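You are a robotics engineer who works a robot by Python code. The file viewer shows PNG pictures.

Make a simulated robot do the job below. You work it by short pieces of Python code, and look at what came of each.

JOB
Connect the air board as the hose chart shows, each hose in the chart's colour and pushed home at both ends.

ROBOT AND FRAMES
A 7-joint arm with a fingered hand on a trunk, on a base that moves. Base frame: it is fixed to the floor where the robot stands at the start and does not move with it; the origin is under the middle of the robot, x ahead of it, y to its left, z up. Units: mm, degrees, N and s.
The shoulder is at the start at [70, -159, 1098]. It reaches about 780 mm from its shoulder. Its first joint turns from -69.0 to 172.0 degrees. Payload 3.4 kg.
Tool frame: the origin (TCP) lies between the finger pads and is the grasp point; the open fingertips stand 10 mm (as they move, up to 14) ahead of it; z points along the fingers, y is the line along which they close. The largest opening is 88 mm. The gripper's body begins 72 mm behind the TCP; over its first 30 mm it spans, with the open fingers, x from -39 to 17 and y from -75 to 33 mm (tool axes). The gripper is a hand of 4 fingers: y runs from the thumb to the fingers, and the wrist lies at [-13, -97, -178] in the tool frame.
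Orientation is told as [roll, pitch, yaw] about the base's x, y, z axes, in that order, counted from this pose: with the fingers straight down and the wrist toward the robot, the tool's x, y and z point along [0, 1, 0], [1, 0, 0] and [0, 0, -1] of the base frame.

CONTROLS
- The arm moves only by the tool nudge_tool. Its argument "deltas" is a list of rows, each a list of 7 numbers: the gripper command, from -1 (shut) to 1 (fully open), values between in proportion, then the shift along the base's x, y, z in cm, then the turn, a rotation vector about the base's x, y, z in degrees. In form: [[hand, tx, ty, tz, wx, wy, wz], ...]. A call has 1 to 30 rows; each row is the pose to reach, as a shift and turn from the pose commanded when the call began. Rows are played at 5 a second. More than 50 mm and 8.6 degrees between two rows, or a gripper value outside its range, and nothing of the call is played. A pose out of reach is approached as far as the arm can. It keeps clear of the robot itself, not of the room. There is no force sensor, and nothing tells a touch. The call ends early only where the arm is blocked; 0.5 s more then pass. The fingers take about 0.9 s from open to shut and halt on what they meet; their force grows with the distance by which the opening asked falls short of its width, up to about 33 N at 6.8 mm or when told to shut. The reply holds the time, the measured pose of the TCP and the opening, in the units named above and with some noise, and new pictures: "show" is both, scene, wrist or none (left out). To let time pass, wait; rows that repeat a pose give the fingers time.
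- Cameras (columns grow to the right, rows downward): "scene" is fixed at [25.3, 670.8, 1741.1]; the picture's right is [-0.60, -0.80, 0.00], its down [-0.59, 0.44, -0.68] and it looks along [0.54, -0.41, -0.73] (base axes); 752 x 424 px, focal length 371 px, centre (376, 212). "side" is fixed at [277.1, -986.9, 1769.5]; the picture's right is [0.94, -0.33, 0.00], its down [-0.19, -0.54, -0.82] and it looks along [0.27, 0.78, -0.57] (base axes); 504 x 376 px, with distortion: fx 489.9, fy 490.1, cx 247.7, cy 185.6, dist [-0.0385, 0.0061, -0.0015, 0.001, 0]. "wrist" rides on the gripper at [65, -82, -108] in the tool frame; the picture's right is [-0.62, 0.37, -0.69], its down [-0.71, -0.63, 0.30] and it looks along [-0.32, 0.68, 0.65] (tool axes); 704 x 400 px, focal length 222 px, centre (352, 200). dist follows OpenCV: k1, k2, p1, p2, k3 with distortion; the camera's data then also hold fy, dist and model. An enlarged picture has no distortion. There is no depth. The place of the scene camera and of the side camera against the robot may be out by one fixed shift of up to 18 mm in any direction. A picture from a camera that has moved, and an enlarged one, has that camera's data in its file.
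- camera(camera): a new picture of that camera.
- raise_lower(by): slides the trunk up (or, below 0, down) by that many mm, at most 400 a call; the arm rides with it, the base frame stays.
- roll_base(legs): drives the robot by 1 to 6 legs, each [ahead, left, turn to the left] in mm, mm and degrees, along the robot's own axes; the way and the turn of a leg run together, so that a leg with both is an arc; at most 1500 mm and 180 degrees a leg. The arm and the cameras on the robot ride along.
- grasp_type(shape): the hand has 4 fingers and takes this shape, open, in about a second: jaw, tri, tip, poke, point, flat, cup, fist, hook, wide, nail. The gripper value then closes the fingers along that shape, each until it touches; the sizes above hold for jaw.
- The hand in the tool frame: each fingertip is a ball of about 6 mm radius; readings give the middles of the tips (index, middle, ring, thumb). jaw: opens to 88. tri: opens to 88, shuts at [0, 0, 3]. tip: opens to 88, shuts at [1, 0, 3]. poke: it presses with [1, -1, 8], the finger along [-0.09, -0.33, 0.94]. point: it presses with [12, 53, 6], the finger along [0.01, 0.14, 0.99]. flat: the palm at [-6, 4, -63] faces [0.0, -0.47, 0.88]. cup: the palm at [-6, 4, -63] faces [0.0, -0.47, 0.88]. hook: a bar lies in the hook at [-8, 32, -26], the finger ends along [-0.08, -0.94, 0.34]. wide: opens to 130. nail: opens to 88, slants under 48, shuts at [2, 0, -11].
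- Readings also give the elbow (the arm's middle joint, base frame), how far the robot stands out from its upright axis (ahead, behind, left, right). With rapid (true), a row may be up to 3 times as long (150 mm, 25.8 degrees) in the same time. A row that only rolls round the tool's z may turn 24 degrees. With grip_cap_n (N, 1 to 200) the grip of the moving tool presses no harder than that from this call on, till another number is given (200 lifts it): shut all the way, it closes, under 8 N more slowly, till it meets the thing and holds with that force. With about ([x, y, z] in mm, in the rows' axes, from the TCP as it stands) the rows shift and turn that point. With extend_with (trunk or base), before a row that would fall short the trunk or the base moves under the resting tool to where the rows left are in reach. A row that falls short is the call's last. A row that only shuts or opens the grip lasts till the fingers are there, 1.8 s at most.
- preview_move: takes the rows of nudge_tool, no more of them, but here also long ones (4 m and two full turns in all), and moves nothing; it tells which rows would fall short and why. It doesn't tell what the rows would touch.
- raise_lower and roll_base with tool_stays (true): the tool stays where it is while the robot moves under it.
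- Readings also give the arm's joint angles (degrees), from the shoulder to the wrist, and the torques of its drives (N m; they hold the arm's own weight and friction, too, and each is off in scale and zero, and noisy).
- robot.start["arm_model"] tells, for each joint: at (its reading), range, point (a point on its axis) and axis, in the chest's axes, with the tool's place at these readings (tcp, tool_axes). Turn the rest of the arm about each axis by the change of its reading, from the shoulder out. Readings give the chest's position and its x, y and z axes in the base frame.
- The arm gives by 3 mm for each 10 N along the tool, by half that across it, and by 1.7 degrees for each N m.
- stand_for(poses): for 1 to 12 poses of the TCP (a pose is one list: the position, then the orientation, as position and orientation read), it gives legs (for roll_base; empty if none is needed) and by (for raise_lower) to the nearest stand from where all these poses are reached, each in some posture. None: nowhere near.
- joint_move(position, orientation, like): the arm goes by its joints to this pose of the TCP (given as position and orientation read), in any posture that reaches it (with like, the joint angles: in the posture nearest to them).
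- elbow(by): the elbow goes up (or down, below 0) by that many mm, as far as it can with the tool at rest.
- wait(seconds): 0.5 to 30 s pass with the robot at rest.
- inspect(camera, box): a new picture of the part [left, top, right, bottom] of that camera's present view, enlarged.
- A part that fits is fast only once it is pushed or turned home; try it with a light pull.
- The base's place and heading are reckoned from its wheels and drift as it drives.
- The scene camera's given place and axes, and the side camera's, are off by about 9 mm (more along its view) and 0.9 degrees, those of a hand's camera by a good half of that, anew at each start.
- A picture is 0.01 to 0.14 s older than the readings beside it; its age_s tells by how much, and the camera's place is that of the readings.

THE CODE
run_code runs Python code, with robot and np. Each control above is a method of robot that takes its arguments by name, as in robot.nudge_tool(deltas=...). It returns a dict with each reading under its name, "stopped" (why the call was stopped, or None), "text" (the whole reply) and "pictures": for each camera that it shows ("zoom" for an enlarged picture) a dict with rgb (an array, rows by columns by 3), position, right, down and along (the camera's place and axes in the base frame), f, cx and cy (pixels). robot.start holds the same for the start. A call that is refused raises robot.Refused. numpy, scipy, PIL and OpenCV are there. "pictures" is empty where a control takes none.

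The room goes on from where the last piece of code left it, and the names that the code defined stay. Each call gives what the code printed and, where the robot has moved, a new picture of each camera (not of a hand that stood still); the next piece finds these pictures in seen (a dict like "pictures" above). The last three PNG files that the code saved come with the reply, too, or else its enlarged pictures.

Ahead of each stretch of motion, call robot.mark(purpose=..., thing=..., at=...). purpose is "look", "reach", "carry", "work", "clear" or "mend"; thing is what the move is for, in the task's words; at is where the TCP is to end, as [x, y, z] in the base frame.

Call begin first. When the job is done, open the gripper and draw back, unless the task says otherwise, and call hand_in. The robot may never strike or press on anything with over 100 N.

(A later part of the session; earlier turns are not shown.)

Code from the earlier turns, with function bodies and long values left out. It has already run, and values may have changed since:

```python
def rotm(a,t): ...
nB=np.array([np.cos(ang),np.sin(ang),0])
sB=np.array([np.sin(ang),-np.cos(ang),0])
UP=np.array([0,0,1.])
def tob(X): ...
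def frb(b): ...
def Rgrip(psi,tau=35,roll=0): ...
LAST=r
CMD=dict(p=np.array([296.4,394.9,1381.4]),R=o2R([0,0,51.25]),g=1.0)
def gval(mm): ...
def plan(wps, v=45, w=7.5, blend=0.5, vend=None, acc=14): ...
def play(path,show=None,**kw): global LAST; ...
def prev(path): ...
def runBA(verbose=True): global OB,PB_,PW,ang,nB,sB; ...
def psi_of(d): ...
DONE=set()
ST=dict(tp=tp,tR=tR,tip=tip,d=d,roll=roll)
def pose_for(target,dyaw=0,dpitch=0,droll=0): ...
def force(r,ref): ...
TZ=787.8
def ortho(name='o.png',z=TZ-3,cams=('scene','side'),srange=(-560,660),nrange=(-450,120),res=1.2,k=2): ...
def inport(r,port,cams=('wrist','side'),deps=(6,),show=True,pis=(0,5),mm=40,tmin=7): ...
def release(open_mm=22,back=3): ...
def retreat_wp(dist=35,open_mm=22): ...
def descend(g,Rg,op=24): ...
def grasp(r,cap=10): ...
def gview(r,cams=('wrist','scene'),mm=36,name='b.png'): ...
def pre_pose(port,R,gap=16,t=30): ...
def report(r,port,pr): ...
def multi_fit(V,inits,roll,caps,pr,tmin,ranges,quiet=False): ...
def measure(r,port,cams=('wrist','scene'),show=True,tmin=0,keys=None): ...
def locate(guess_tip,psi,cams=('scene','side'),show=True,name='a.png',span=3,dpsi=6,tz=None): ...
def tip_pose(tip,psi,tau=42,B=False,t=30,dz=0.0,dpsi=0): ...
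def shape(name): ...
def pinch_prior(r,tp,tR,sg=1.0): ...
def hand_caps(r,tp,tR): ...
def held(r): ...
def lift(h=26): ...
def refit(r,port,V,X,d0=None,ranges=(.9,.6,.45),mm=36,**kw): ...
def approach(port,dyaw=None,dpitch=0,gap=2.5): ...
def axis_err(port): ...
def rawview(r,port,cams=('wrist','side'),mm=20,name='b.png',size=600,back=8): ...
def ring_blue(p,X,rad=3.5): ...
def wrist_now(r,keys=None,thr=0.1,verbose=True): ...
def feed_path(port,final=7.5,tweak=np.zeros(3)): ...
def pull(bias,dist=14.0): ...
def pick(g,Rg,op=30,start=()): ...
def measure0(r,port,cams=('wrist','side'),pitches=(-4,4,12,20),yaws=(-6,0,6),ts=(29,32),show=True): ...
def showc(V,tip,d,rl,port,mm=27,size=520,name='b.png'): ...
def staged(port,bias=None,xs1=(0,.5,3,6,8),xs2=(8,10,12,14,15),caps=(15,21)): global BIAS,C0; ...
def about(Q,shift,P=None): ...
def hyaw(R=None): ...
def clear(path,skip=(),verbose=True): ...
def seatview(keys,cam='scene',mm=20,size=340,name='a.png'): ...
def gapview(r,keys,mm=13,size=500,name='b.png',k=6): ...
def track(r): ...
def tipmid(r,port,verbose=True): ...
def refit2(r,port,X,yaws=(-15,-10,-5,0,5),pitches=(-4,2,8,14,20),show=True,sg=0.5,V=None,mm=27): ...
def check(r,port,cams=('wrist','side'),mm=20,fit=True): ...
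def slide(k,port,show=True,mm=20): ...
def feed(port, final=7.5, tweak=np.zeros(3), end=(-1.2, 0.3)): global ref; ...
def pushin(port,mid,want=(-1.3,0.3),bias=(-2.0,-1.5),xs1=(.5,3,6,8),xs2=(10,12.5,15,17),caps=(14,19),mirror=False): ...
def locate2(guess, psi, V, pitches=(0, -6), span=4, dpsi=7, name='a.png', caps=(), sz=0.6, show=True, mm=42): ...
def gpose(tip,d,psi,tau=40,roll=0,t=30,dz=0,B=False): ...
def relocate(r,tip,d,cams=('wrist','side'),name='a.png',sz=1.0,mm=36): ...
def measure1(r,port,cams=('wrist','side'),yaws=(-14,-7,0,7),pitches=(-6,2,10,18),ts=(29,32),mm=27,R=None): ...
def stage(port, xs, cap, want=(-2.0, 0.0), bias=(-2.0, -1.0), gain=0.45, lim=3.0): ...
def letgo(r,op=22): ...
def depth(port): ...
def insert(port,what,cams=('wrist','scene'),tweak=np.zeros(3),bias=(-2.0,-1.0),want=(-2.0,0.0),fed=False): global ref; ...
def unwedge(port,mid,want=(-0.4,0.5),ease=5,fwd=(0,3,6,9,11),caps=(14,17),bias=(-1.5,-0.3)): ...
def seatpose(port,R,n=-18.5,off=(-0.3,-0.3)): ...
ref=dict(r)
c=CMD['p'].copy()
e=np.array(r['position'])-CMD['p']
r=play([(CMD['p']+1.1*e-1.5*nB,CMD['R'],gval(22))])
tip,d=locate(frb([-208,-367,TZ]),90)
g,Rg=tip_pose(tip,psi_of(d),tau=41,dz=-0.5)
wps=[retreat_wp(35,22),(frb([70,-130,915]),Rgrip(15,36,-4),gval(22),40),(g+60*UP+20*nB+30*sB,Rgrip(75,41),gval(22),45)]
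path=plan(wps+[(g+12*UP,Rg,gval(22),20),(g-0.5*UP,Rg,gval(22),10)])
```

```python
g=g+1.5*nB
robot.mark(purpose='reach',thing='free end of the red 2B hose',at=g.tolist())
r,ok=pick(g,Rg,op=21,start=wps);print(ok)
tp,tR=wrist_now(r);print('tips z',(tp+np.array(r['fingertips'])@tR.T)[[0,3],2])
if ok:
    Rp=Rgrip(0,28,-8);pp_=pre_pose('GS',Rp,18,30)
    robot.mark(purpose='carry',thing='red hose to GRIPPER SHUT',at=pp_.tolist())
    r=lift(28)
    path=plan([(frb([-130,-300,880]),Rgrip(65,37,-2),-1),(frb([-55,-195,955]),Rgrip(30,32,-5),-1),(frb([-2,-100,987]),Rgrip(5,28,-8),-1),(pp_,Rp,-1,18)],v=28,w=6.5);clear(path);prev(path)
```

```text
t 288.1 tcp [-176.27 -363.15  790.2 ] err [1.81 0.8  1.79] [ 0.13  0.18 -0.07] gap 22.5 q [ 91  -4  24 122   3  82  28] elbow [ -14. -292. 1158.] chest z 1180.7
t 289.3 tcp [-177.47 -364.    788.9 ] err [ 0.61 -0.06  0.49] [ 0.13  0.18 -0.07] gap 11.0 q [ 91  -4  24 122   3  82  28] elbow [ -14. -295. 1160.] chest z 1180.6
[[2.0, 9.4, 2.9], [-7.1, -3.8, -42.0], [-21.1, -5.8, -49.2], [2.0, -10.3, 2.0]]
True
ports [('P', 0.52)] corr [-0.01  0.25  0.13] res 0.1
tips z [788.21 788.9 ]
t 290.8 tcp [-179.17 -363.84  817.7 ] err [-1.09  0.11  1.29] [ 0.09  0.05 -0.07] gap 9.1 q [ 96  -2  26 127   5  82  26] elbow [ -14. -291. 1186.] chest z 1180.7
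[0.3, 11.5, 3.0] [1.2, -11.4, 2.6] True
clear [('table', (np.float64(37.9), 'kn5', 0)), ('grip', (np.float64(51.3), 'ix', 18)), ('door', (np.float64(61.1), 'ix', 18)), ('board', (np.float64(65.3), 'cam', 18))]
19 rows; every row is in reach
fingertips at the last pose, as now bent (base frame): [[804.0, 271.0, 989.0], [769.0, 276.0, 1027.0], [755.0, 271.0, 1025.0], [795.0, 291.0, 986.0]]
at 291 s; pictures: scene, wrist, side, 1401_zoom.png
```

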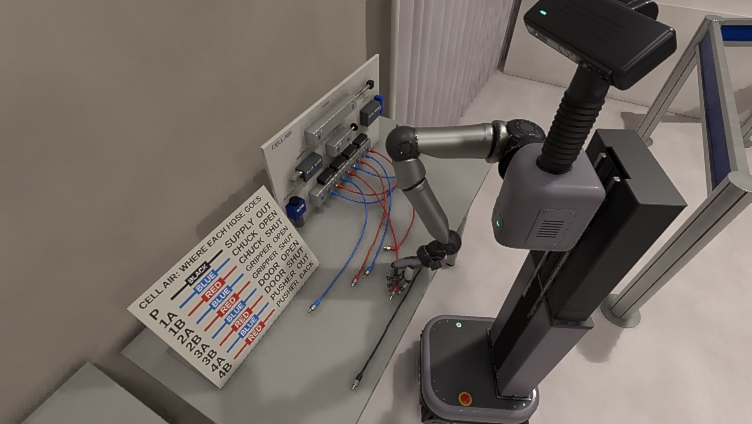

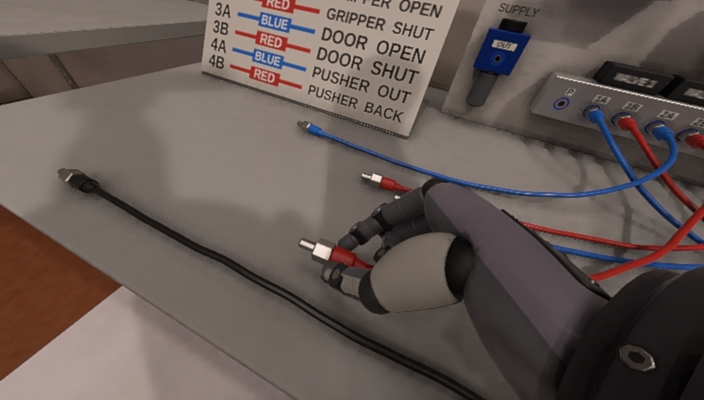

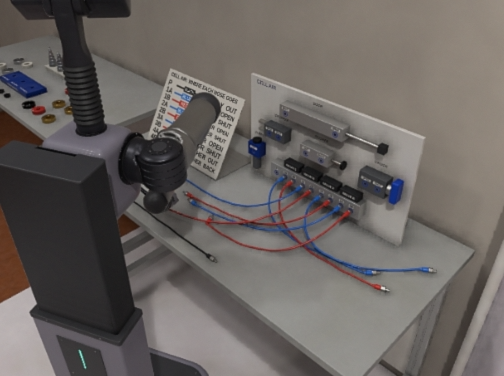

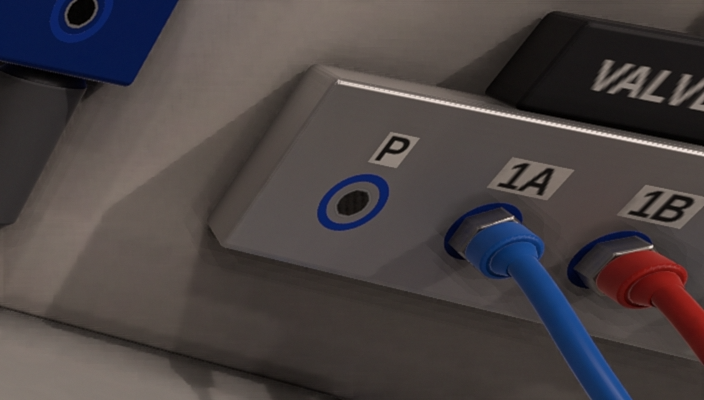

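```python
r=play(path);print(held(r),r['fingertips'])
measure1(r,'GS',cams=('wrist','side','scene'),pitches=(-8,0,8,16,26),yaws=(-10,-3,4,11))
```

```text
t 295.0 tcp [  5.3  -51.01 990.  ] err [ 1.25 -0.39 -0.26] [-0.04  0.09  0.05] gap 10.7 q [114  25  42  85  82  96  -5] elbow [ 113. -268. 1271.] chest z 1179.8
True [[0.3, 11.5, 3.0], [-6.4, -2.5, -47.9], [-20.9, -4.5, -51.9], [0.8, -11.4, 3.1]]
ports [('GS', 0.41), ('GO', 0.44), ('DS', 0.53), ('PO', 0.22), ('P', 0.21)] corr [ 0.66 -0.11  0.05] res 0.4
plug tip [  6.09 -19.86 981.69] yaw -2.1 pitch -12.0 roll -5 inliers [61, 17, 0] of [63, 19, 0]
plug tip [  6.28 -19.78 981.41] yaw -2.4 pitch -12.5 roll -5 inliers [59, 15, 0] of [68, 21, 0]
t 28.3 off [-0.01  2.35 -0.02] radial-10.8 [-0.17  0.03 -0.13] tau 28.0 | tip - port (s,n,z) [  4.12 -19.86  -5.45]
at 295 s; pictures: scene, wrist, side, b.png
```

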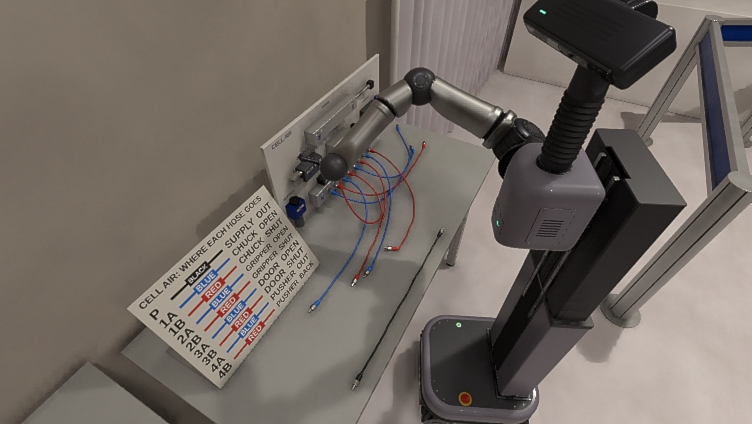

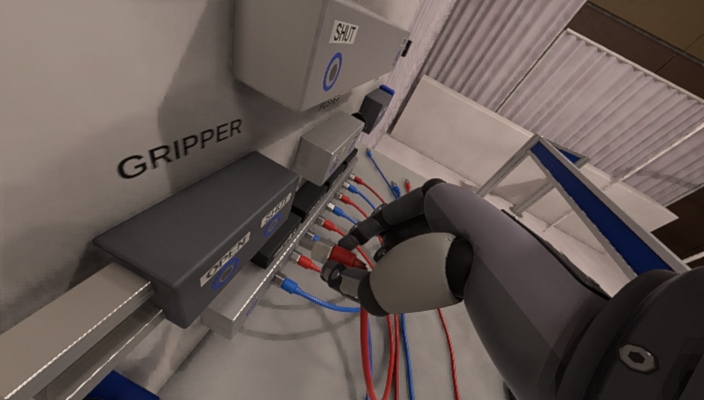

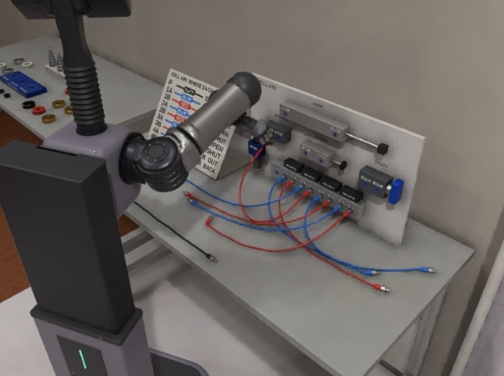

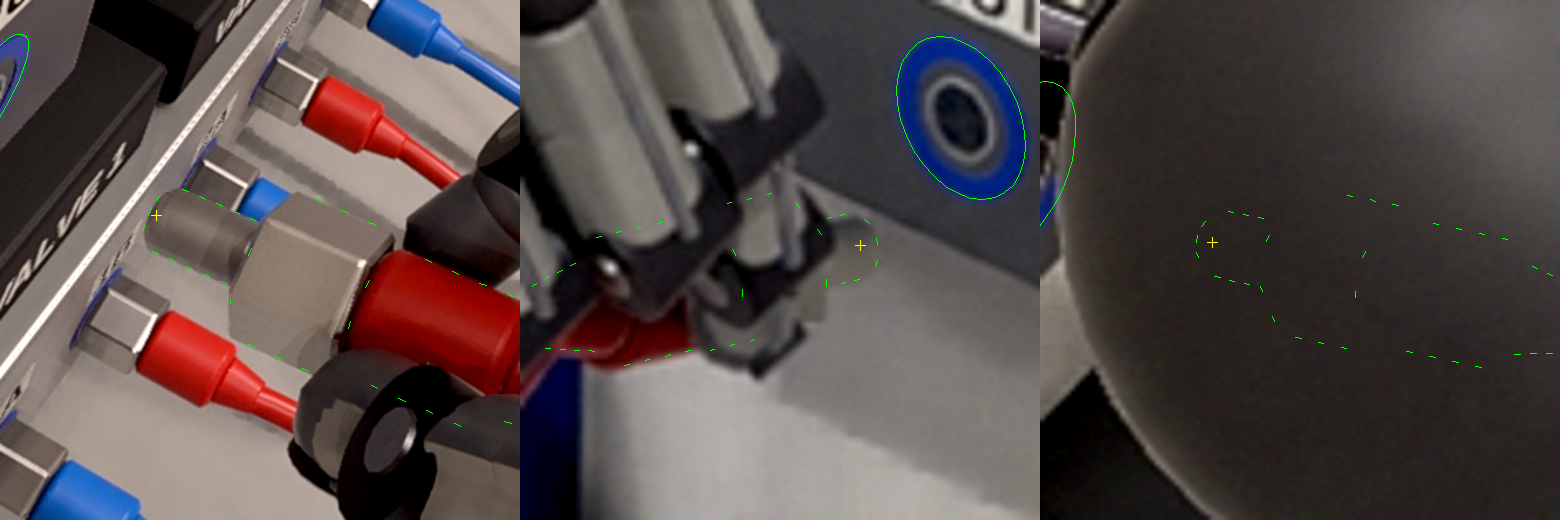

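```python
def approach2(port,dpitch=0,dyaw=0,droll=0,gap=2.5):
    Q=rotm(nB,np.radians(droll))@rotm(sB,np.radians(dpitch))@rotm(UP,np.radians(dyaw));d=Q@ST['d'];tgt=PW[port]-gap*d/(d@nB)
    p_,R_=pose_for(tgt,dyaw,dpitch,droll);path=plan([(p_,R_,-1)],v=8,w=4);clear(path+[(p_+16*nB,R_,-1)]);return play(path)
r=approach2('GS',dpitch=12);check(r,'GS',cams=('wrist','side'))
```

```text
clear [('grip', (np.float64(25.6), 'ix', 5)), ('door', (np.float64(43.9), 'ix', 5)), ('board', (np.float64(60.3), 'cam', 5)), ('push', (np.float64(71.5), 'ix', 5))]
t 296.9 tcp [  0.16 -34.01 989.4 ] err [0.33 0.38 0.18] [0.07 0.15 0.22] gap 10.7 q [113  22  40  86  75  94   6] elbow [ 103. -268. 1263.] chest z 1179.8
tracked [-0.63 -2.78 -0.47] [-0.53 -0.48]
plug tip [  1.45  -2.39 986.41] yaw -2.2 pitch -0.7 roll -5 inliers [65, 28] of [66, 28]
plug tip [  1.45  -2.39 986.41] yaw -2.2 pitch -0.7 roll -5 inliers [64, 28] of [65, 28]
fitted  [-0.51 -2.39 -0.73] [-0.42 -0.76]
at 297 s; pictures: scene, wrist, side, b.png
```

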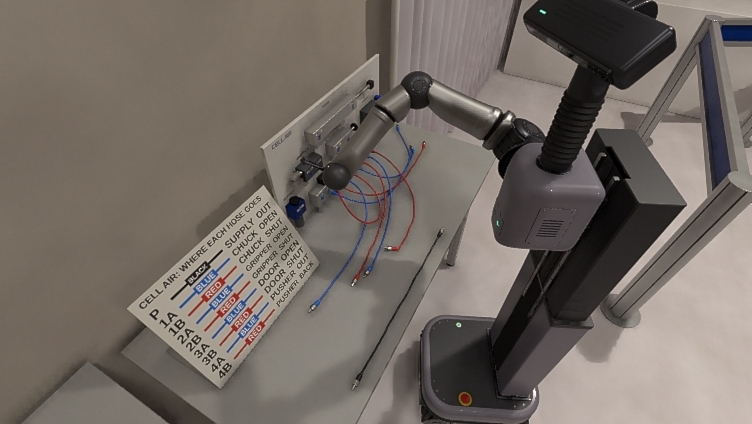

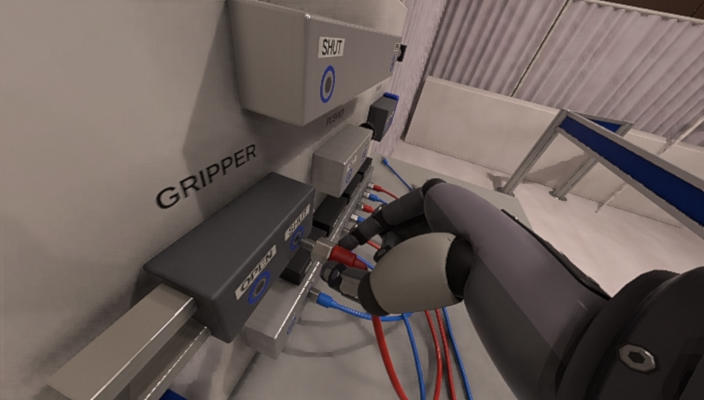

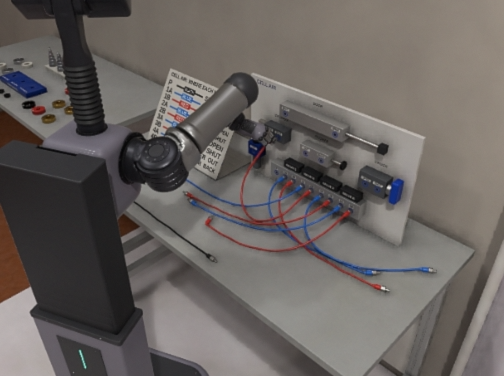

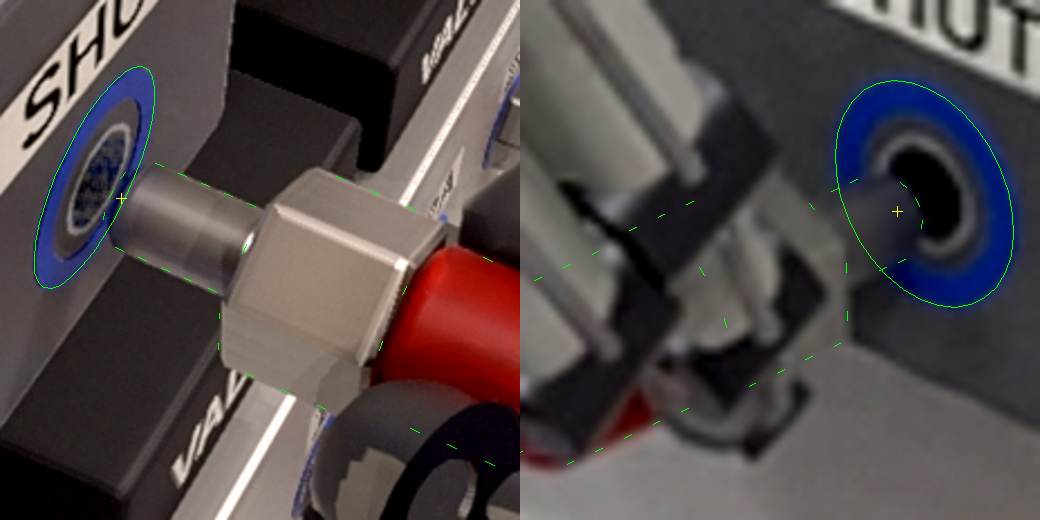

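```python
r=insert('GS','red hose into GRIPPER SHUT',cams=('wrist','side'),bias=(-2.0,-0.5))
```

```text
t 298.4 tcp [  0.29 -27.17 990.  ] err [-1.17 -2.64  0.41] [0.02 0.24 0.11] gap 11.7 q [113  22  40  84  74  93   4] elbow [ 105. -265. 1263.] chest z 1179.7
F [0.38 3.25 0.13] [1.1, 9.8, 2.8] [0.8, -11.4, 3.1]
ports [('GS', 0.33), ('GO', 0.42), ('DS', 0.52), ('PO', 0.21), ('P', 0.2)] corr [ 0.9  -1.15 -0.1 ] res 0.3
plug tip [  1.83   3.52 987.17] yaw -1.6 pitch -1.1 roll -8 inliers [52, 13] of [55, 13]
plug tip [  1.81   3.54 987.21] yaw -1.6 pitch -1.1 roll 52 inliers [50, 13] of [54, 13]
tips rel port [  9.21 -23.88   2.6 ] [-11.74 -23.38  -0.64] tool err [-0.27 -1.74  0.28]
t 299.9 tcp [ -0.65 -20.69 990.4 ] err [-0.95 -3.67  1.55] [-0.02  0.11 -0.08] gap 10.3 q [112  22  40  82  74  93   3] elbow [  98. -265. 1260.] chest z 1181.4
steer [-0.2 -0.5] F [-1.21  7.83 -0.98] [1.1, 9.8, 2.8] [-0.3, -10.1, 2.4]
ports [('GS', 0.25), ('GO', 0.41), ('DS', 0.51), ('PO', 0.17), ('P', 0.17)] corr [ 0.81 -0.56 -0.19] res 0.5
plug tip [  1.74   7.63 986.82] yaw -0.7 pitch -2.3 roll 14 inliers [34, 12] of [37, 14]
plug tip [  1.67   7.65 986.82] yaw -0.4 pitch -2.4 roll 14 inliers [33, 12] of [37, 14]
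tips rel port [  8.03 -18.27   2.83] [-11.64 -19.03  -0.44] tool err [-0.28 -3.6   1.23]
t 301.3 tcp [ -1.56 -12.33 995.2 ] err [ 0.06 -5.31  7.72] [ 0.23 -0.21  0.07] gap 8.6 q [111  21  40  79  74  92   2] elbow [  94. -262. 1258.] chest z 1181.0
steer [-0.6 -1. ] F [ -1.16   8.12 -11.27] [1.3, 8.8, 2.7] [2.7, -5.0, 1.4]
index [  6.04 -10.63   7.39] thumb [ -7.88 -10.     7.42] mid [ -0.92 -10.31   7.4 ]
at 301 s; pictures: scene, wrist, side, b.png, a.png
```

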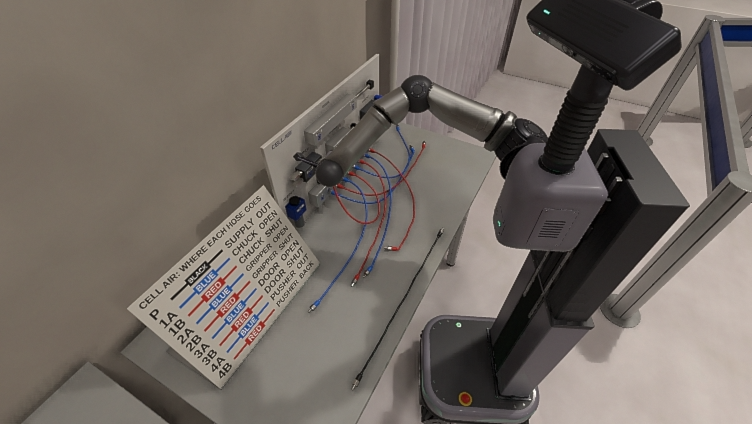

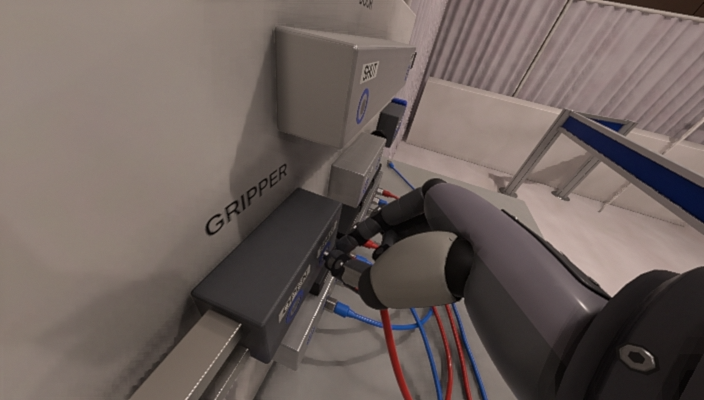

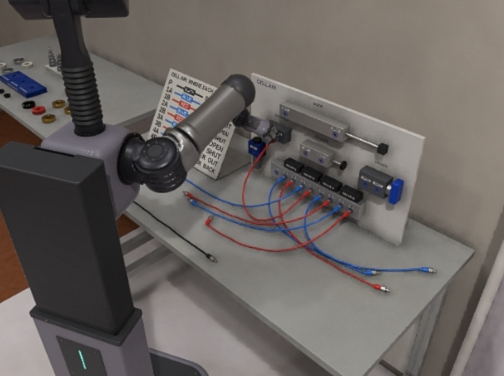

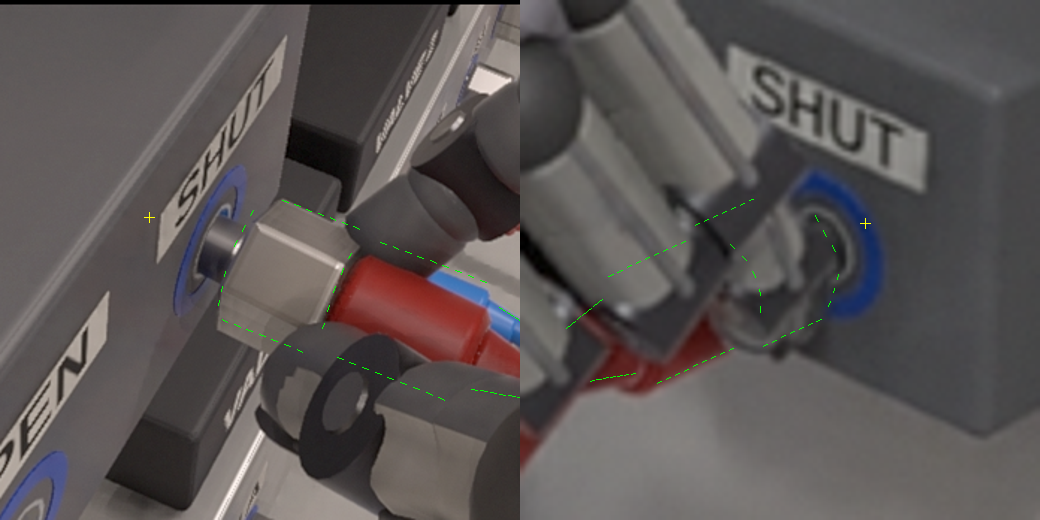

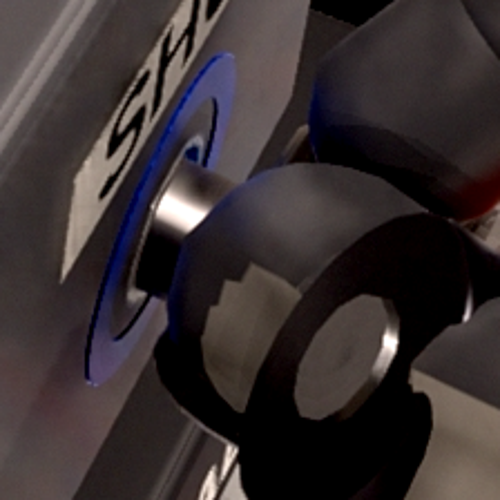

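```python
def regrip(port,n=-22.5,off=(-0.3,-2.5),cap=10,op=21):
    global ref
    e=np.array(LAST['position'])-CMD['p'];R_=CMD['R'];p_=seatpose(port,R_,n,off);a=CMD['p']+e
    robot.mark(purpose='mend',thing='plug part way in port '+port,at=p_.tolist())
    r=play([(a-2*nB,R_,gval(op)),((a+p_)/2,R_,gval(op)),(p_,R_,gval(op)),(p_,R_,gval(op))]);ref=dict(r);return r
r=regrip('GS');inport(r,'GS',cams=('wrist','side'),deps=(6,8),pis=(0,5),mm=32,tmin=10)
```

```text
t 302.6 tcp [  2.33 -24.16 984.8 ] err [ 0.16  0.56 -1.61] [-0.07  0.2   0.11] gap 22.4 q [112  22  39  84  74  93   5] elbow [ 102. -266. 1261.] chest z 1181.2
ports [('GS', 0.3), ('GO', 0.44), ('DS', 0.52), ('PO', 0.21), ('P', 0.2)] corr [ 0.58 -0.1   0.24] res 0.4
plug tip [  0.08   6.78 989.59] yaw 1.9 pitch 5.9 roll -8 inliers [52, 6] of [52, 7]
plug tip [  2.13   7.18 986.94] yaw -2.5 pitch 0.2 roll -7 inliers [55, 2] of [56, 2]
tips rel port [ 17.86 -23.69  -1.13] [-17.41 -22.09  -6.54] tool err [ 0.49  0.05 -0.52]
at 303 s; pictures: scene, wrist, side, b.png
```

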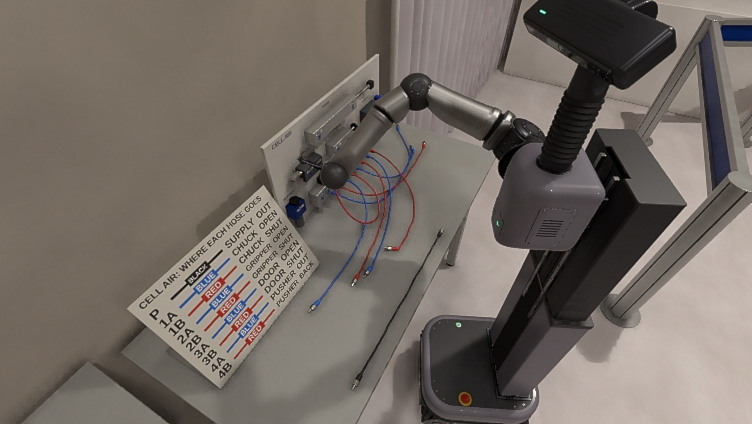

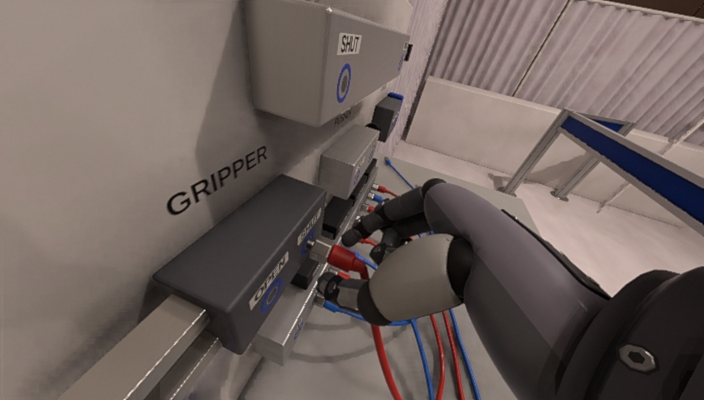

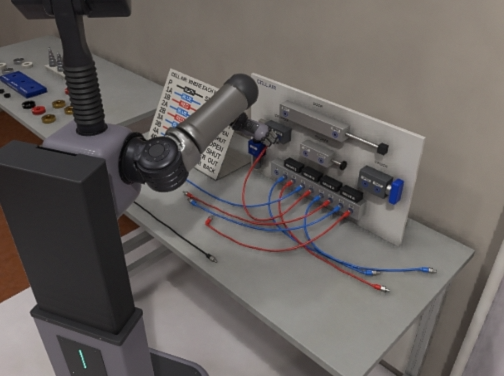

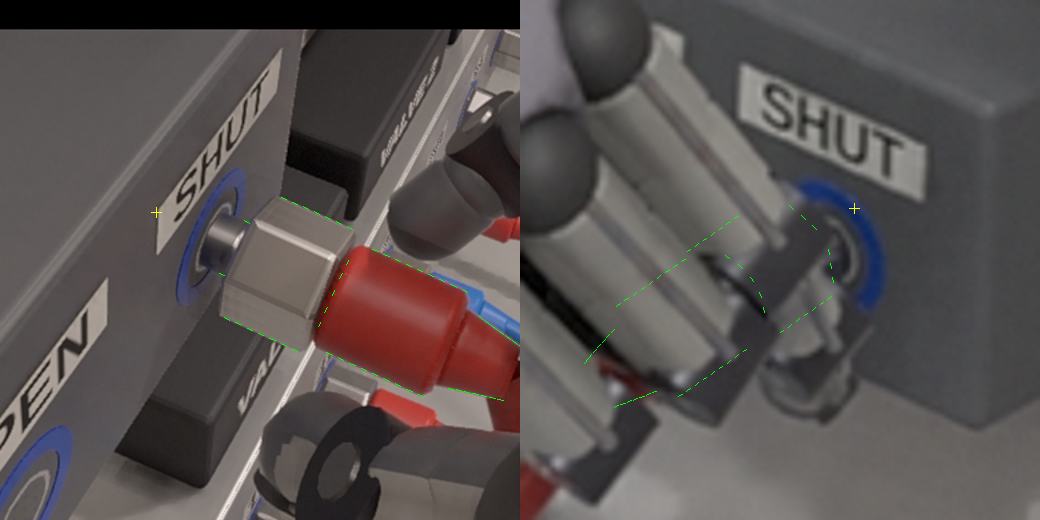

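```python
p_=CMD['p']+1.4*UP-0.5*sB
r=play([(p_,CMD['R'],-1)]*2,grip_cap_n=11);print(r['fingertips'],force(r,ref));mid=tipmid(r,'GS')
def push2(port,mid,xs,want=(-0.8,-1.0),bias=(-1.5,-0.5),cap=16):
    c=CMD['p'].copy();c0=np.clip(want[0]-mid[0],-2.5,2.5)*sB+np.clip(want[1]-mid[2],-2.5,2.5)*UP;b=bias[0]*sB+bias[1]*UP
    r=play([(c+x*nB+c0*min(1,.6+.4*i)+b*x/15,CMD['R'],-1) for i,x in enumerate(xs)],grip_cap_n=cap);print('F',force(r,ref),r['fingertips'][0],r['fingertips'][3]);return r,tipmid(r,port)
robot.mark(purpose='work',thing='red hose into GRIPPER SHUT',at=(CMD['p']+7*nB).tolist())
if held(r):
    r,mid=push2('GS',mid,(1.5,4.5,7.5,10),cap=14);gapview(r,['GS'],name='a.png')
```

```text
t 303.6 tcp [  1.71 -25.19 987.5 ] err [ 0.04 -0.48 -0.31] [0.12 0.29 0.11] gap 8.9 q [112  22  39  84  74  93   5] elbow [ 100. -266. 1264.] chest z 1181.3
[[1.1, 9.7, 4.7], [-7.5, -3.1, -40.0], [-20.8, -6.8, -47.3], [0.0, -11.5, 3.0]] [-0.18  0.91 -0.35]
index [ 10.16 -21.93  -1.67] thumb [-10.97 -23.3   -3.9 ] mid [ -0.4  -22.61  -2.78]
t 304.8 tcp [  1.59 -21.79 990.5 ] err [ 1.33 -7.08  1.24] [-0.01  0.56 -0.13] gap 10.8 q [112  22  39  82  75  93   3] elbow [  99. -268. 1260.] chest z 1181.0
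F [-2.67 13.33  0.67] [2.0, 9.6, 3.1] [-2.2, -10.3, 2.4]
index [  9.69 -19.15   2.64] thumb [ -9.85 -22.22  -2.15] mid [ -0.08 -20.69   0.24]
at 305 s; pictures: scene, wrist, side, a.png
```

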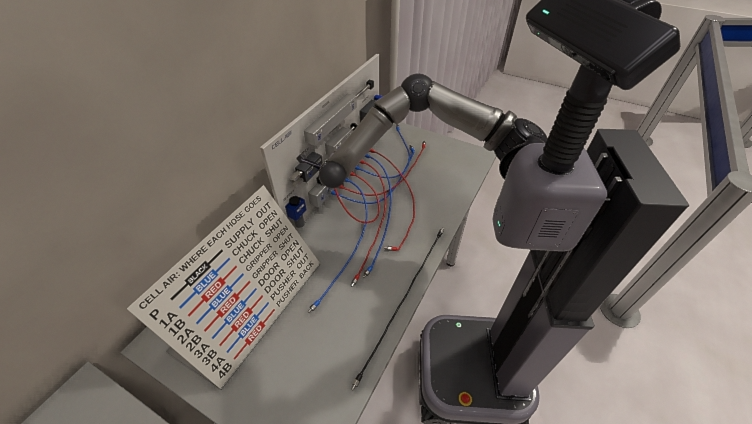

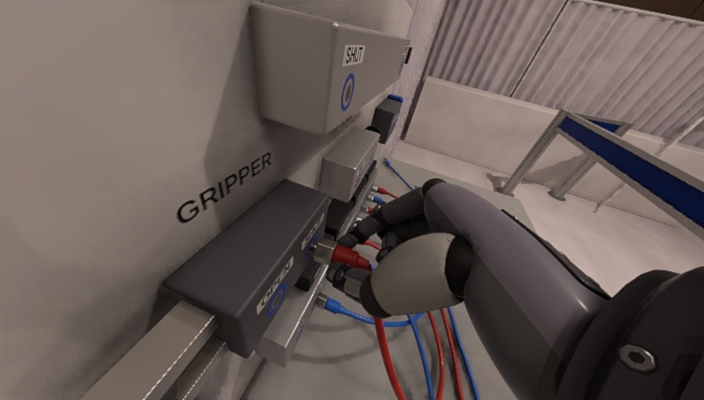

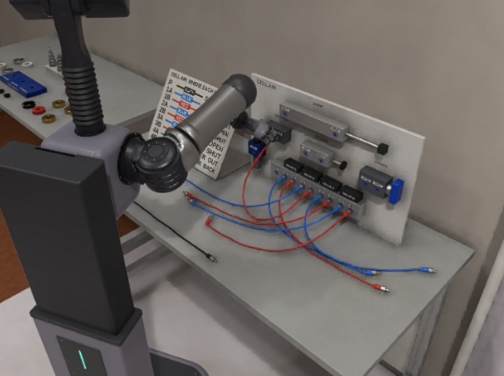

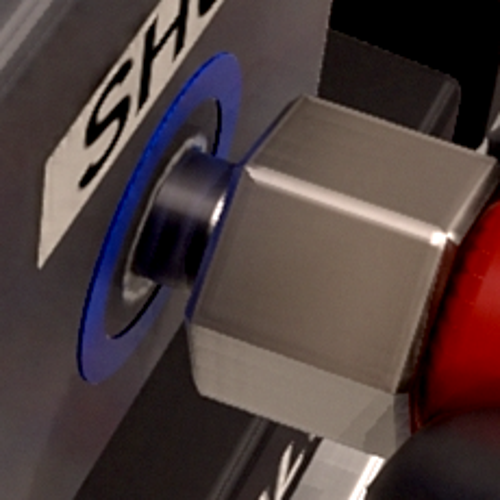

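```python
r,mid=push2('GS',mid,(1,3.5,6,8),want=(-0.5,-1.5),bias=(-1.5,-1.0),cap=17);gapview(r,['GS'],name='a.png')
```

```text
t 306.0 tcp [  0.57 -16.16 988.9 ] err [ 1.52 -9.45  1.91] [-0.15  0.38 -0.22] gap 10.8 q [111  21  39  79  75  92   2] elbow [  94. -265. 1256.] chest z 1180.5
F [-3.39 17.4  -0.17] [0.7, 10.9, 2.9] [-1.3, -8.0, 1.1]
index [  9.92 -13.9    0.87] thumb [ -8.89 -15.99  -1.58] mid [  0.51 -14.94  -0.36]
at 306 s; pictures: scene, wrist, side, a.png
```

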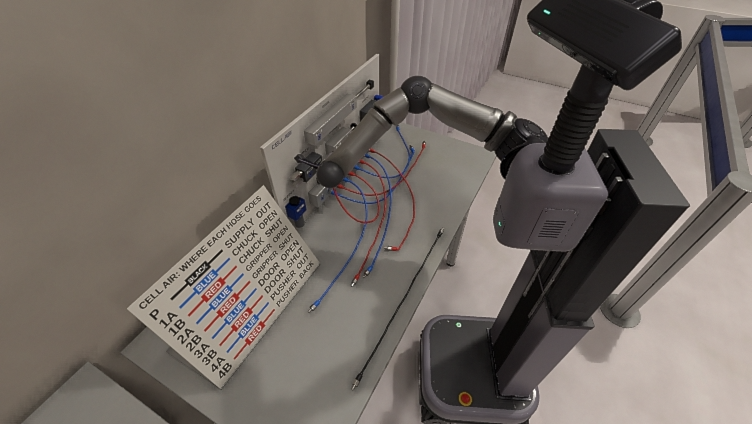

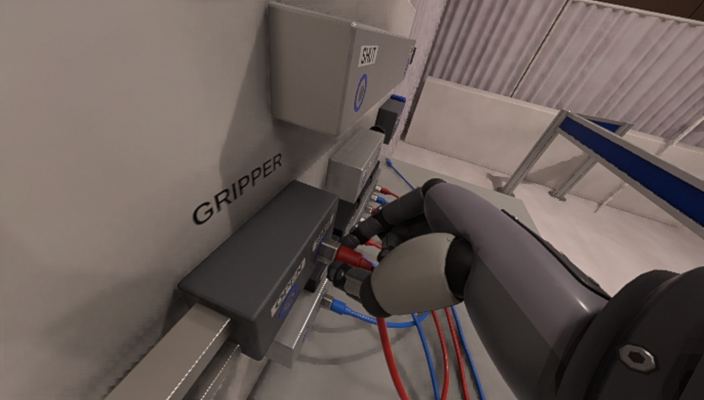

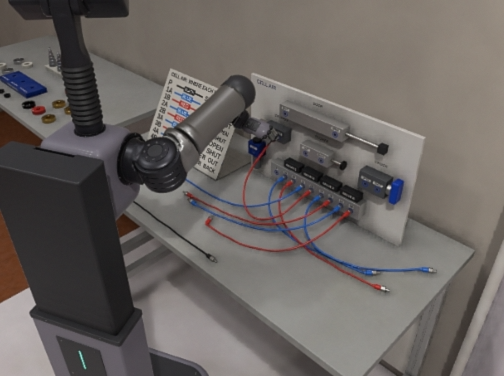

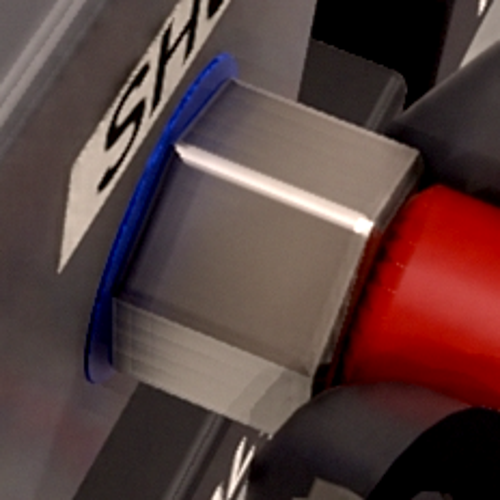

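```python
robot.mark(purpose='clear',thing='red hose in GRIPPER SHUT',at=(CMD['p']+35*(0.75*UP-0.66*nB)).tolist())
r=letgo(r);DONE.add('GS');gapview(r,['GS'])
ortho(srange=(-480,660),res=1.1)
tip,d=locate(frb([-340,-180,TZ]),86,cams=('scene',),span=4,dpsi=7);print(tob(tip),psi_of(d))
```

```text
t 307.0 tcp [  0.48 -16.12 989.1 ] err [-0.17  0.52  0.1 ] [0.07 0.15 0.12] gap 19.7 q [112  22  39  81  74  92   3] elbow [ 100. -265. 1260.] chest z 1180.6
plug tip [-341.31 -178.16  787.77] yaw 81.7 pitch -0.1 roll 3 inliers [55] of [60]
plug tip [-339.81 -180.03  791.15] yaw 85.3 pitch 7.4 roll 3 inliers [48] of [53]
[-341.31 -178.16  787.77] 81.66396745576783
at 307 s; pictures: scene, wrist, side, b.png, o.png, a.png
```

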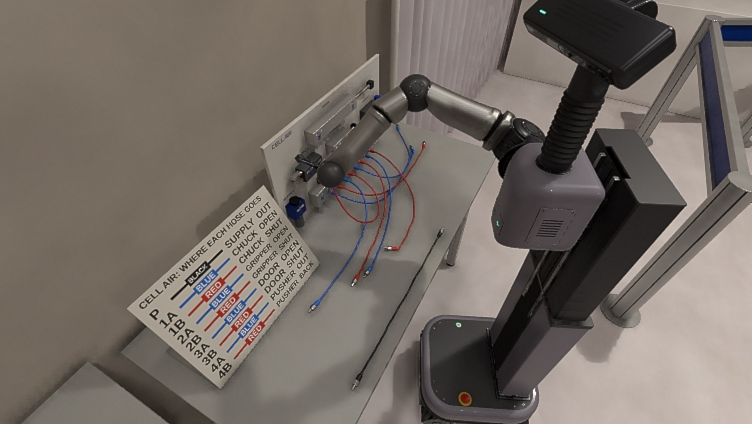

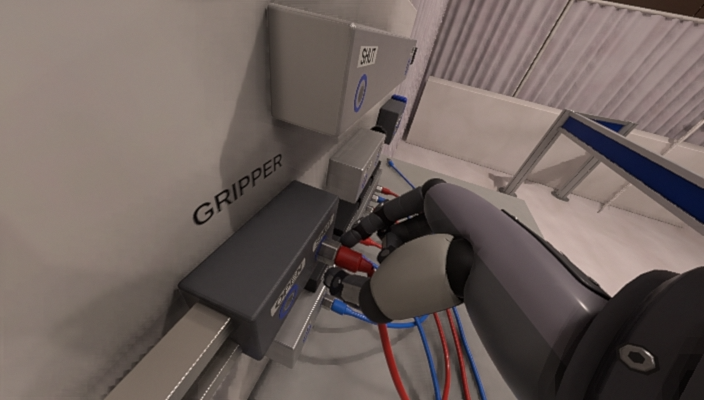

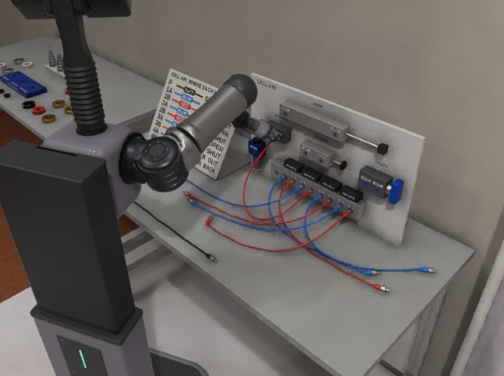

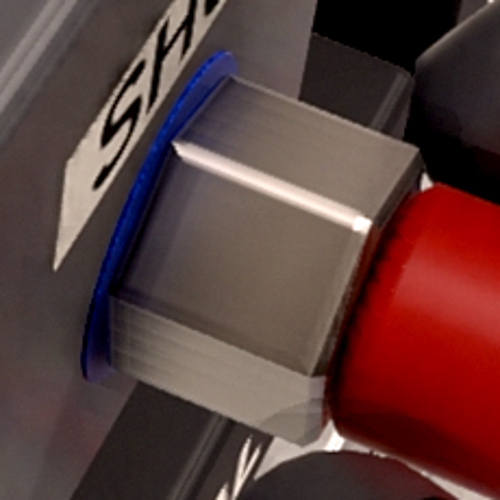

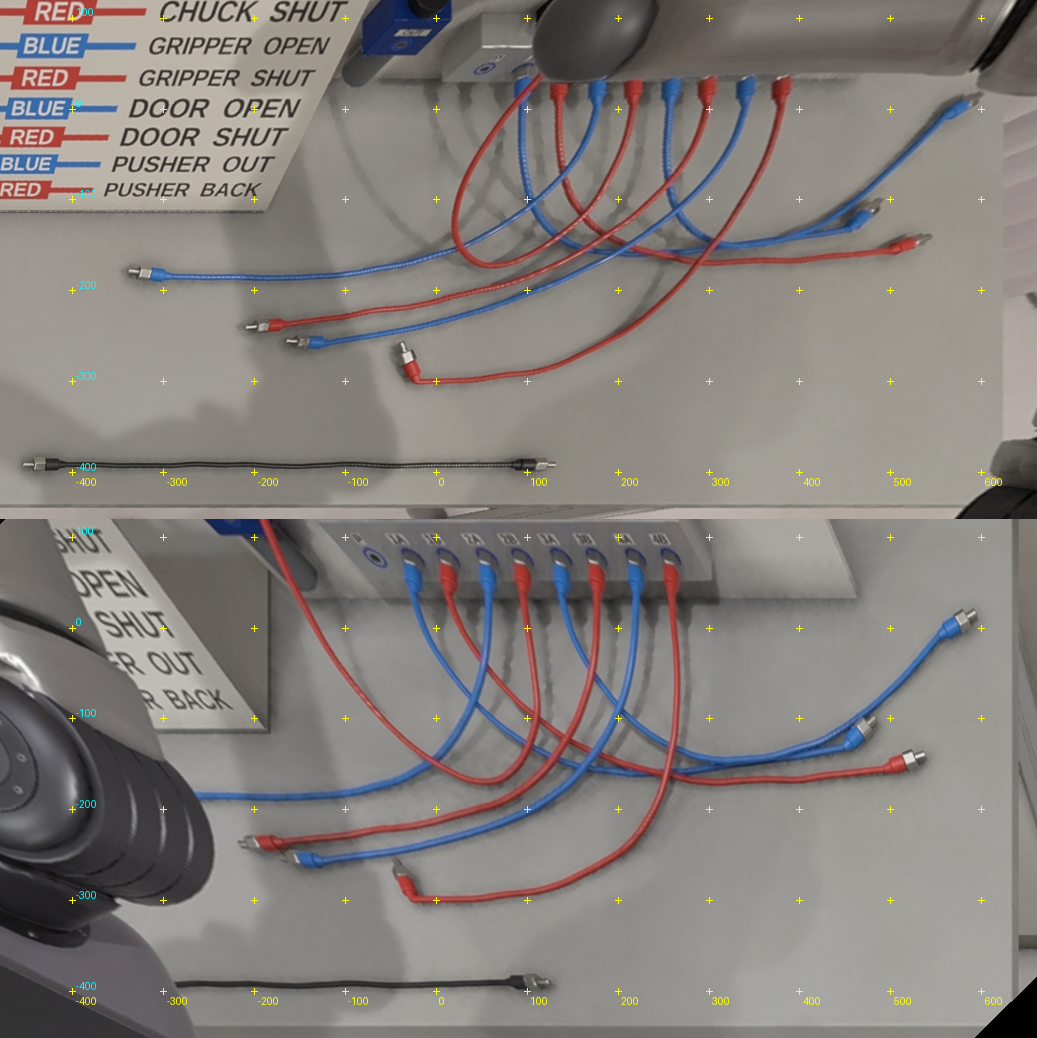

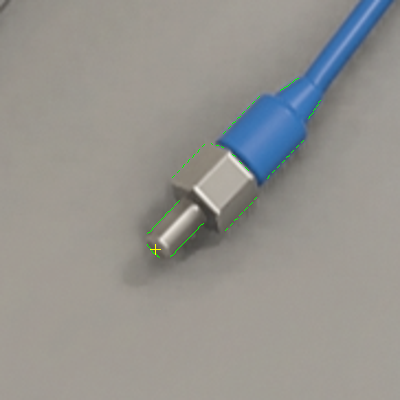

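```python
tip=tip.copy();tip[2]=787.3
g,Rg=tip_pose(tip,psi_of(d),tau=41,dz=-0.8)
wps=[retreat_wp(35,22),(frb([-70,-130,1000]),Rgrip(20,40,-4),gval(26),40),(g+70*UP-15*nB+40*sB,Rgrip(72,41),gval(30),45)]
path=plan(wps+[(g+12*UP,Rg,gval(30),20),(g-0.5*UP,Rg,gval(30),10)]);cl=clear(path);pv=prev(path)
if cl>2 and 'every row' in pv['text']:
    robot.mark(purpose='reach',thing='free end of the blue 2A hose',at=g.tolist())
    r,ok=pick(g,Rg,op=30,start=wps);print(ok)
    tp,tR=wrist_now(r);print('tips z',(tp+np.array(r['fingertips'])@tR.T)[[0,3],2])
    if ok:
        Rp=Rgrip(0,39,-8);pp_=pre_pose('GO',Rp,18,30)
        robot.mark(purpose='carry',thing='blue hose to GRIPPER OPEN',at=pp_.tolist())
        r=lift(28)
        path=plan([(frb([-235,-195,880]),Rgrip(62,40,-2),-1),(frb([-120,-160,955]),Rgrip(30,39,-5),-1),(frb([-48,-95,987]),Rgrip(5,39,-8),-1),(pp_,Rp,-1,18)],v=28,w=6.5);clear(path);prev(path)
```

```text
clear [('plugGS', (np.float64(4.5), 'kn5', 0)), ('table', (np.float64(4.8), 'kn5', 18)), ('grip', (np.float64(28.6), 'ix', 0)), ('door', (np.float64(42.2), 'ix', 0))]
19 rows; every row is in reach
fingertips at the last pose, as now bent (base frame): [[556.0, 510.0, 786.0], [552.0, 467.0, 820.0], [554.0, 453.0, 816.0], [529.0, 499.0, 785.0]]
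t 311.2 tcp [-309.23 -183.06  789.8 ] err [-0.45 -1.14  1.69] [-0.06  0.19 -0.1 ] gap 30.4 q [88 -2 36 78 22 48  7] elbow [ -15. -297. 1145.] chest z 1179.9
t 312.5 tcp [-308.25 -182.65  789.9 ] err [ 0.53 -0.73  1.79] [-0.19  0.26 -0.  ] gap 7.0 q [88 -2 36 78 22 48  7] elbow [ -15. -297. 1145.] chest z 1179.9
[[1.0, 8.4, 4.0], [-7.3, -3.2, -40.1], [-21.8, -6.1, -46.6], [0.4, -12.9, 2.8]]
True
ports [] corr [0. 0. 0.] res -1.0
tips z [786.87 787.46]
t 314.0 tcp [-309.68 -183.51  816.3 ] err [-0.89 -1.59  0.19] [-0.16  0.16 -0.1 ] gap 8.4 q [92 -1 37 83 24 49  6] elbow [ -10. -290. 1171.] chest z 1179.9
[1.0, 8.4, 4.0] [-0.6, -12.4, 2.8] True
clear [('plugGS', (np.float64(26.3), 'kn2', 16)), ('table', (np.float64(38.7), 'kn5', 0)), ('grip', (np.float64(57.1), 'ix', 16)), ('door', (np.float64(69.6), 'ix', 16))]
17 rows; every row is in reach
fingertips at the last pose, as now bent (base frame): [[787.0, 309.0, 988.0], [746.0, 308.0, 1020.0], [731.0, 302.0, 1016.0], [776.0, 328.0, 985.0]]
at 314 s; pictures: scene, wrist, side
```

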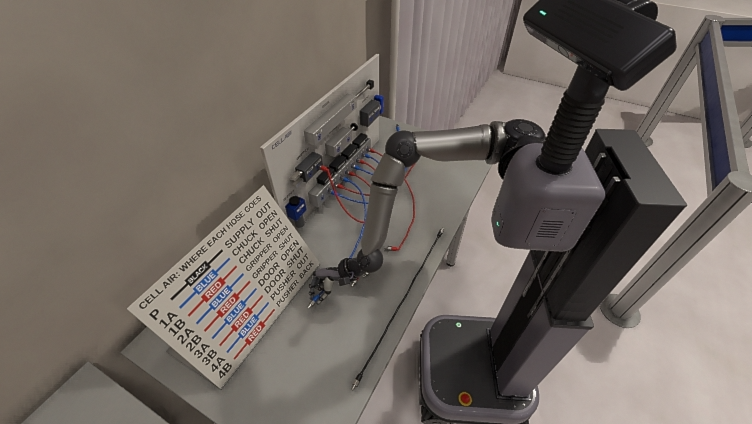

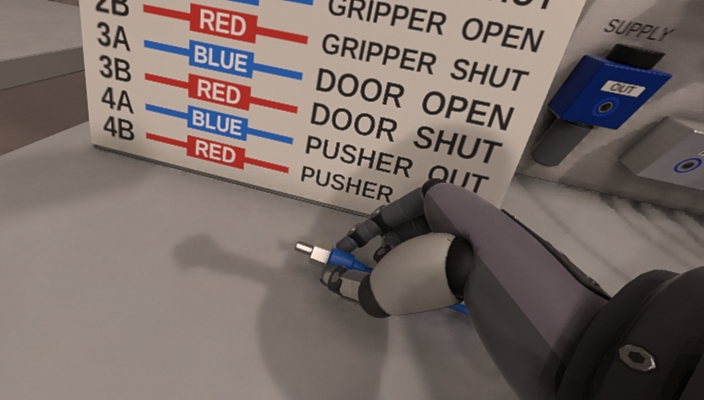

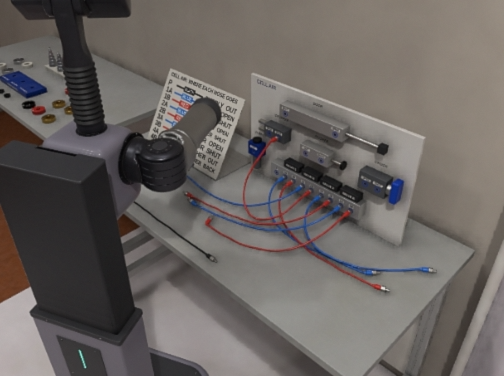

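```python
r=play(path);print(held(r),r['fingertips'])
measure1(r,'GO',cams=('wrist','side'),pitches=(-8,0,8,16),yaws=(-10,-3,4,11))
```

```text
t 317.8 tcp [-36.44 -49.36 990.  ] err [-0.6   1.75  0.28] [ 0.18 -0.13 -0.01] gap 10.8 q [111  19  44  85  75  97   6] elbow [  83. -267. 1263.] chest z 1182.9
True [[1.5, 10.6, 2.2], [-6.6, -2.1, -46.5], [-20.7, -5.5, -52.2], [1.5, -12.3, 1.8]]
ports [('GO', 0.45), ('DS', 0.52), ('P', 0.29), ('PO', 0.29), ('PB', 0.17)] corr [ 0.03 -0.51  0.13] res 0.3
plug tip [-37.77 -19.52 997.15] yaw 0.2 pitch 14.6 roll -5 inliers [54, 17] of [57, 21]
plug tip [-38.81 -20.05 998.47] yaw 2.2 pitch 17.2 roll -7 inliers [55, 11] of [57, 13]
t 29.4 off [ 0.99  0.18 -2.17] radial-10.8 [-1.22  0.13 -0.72] tau 39.0 | tip - port (s,n,z) [  0.23 -19.52  10.  ]
at 318 s; pictures: scene, wrist, side, b.png
```

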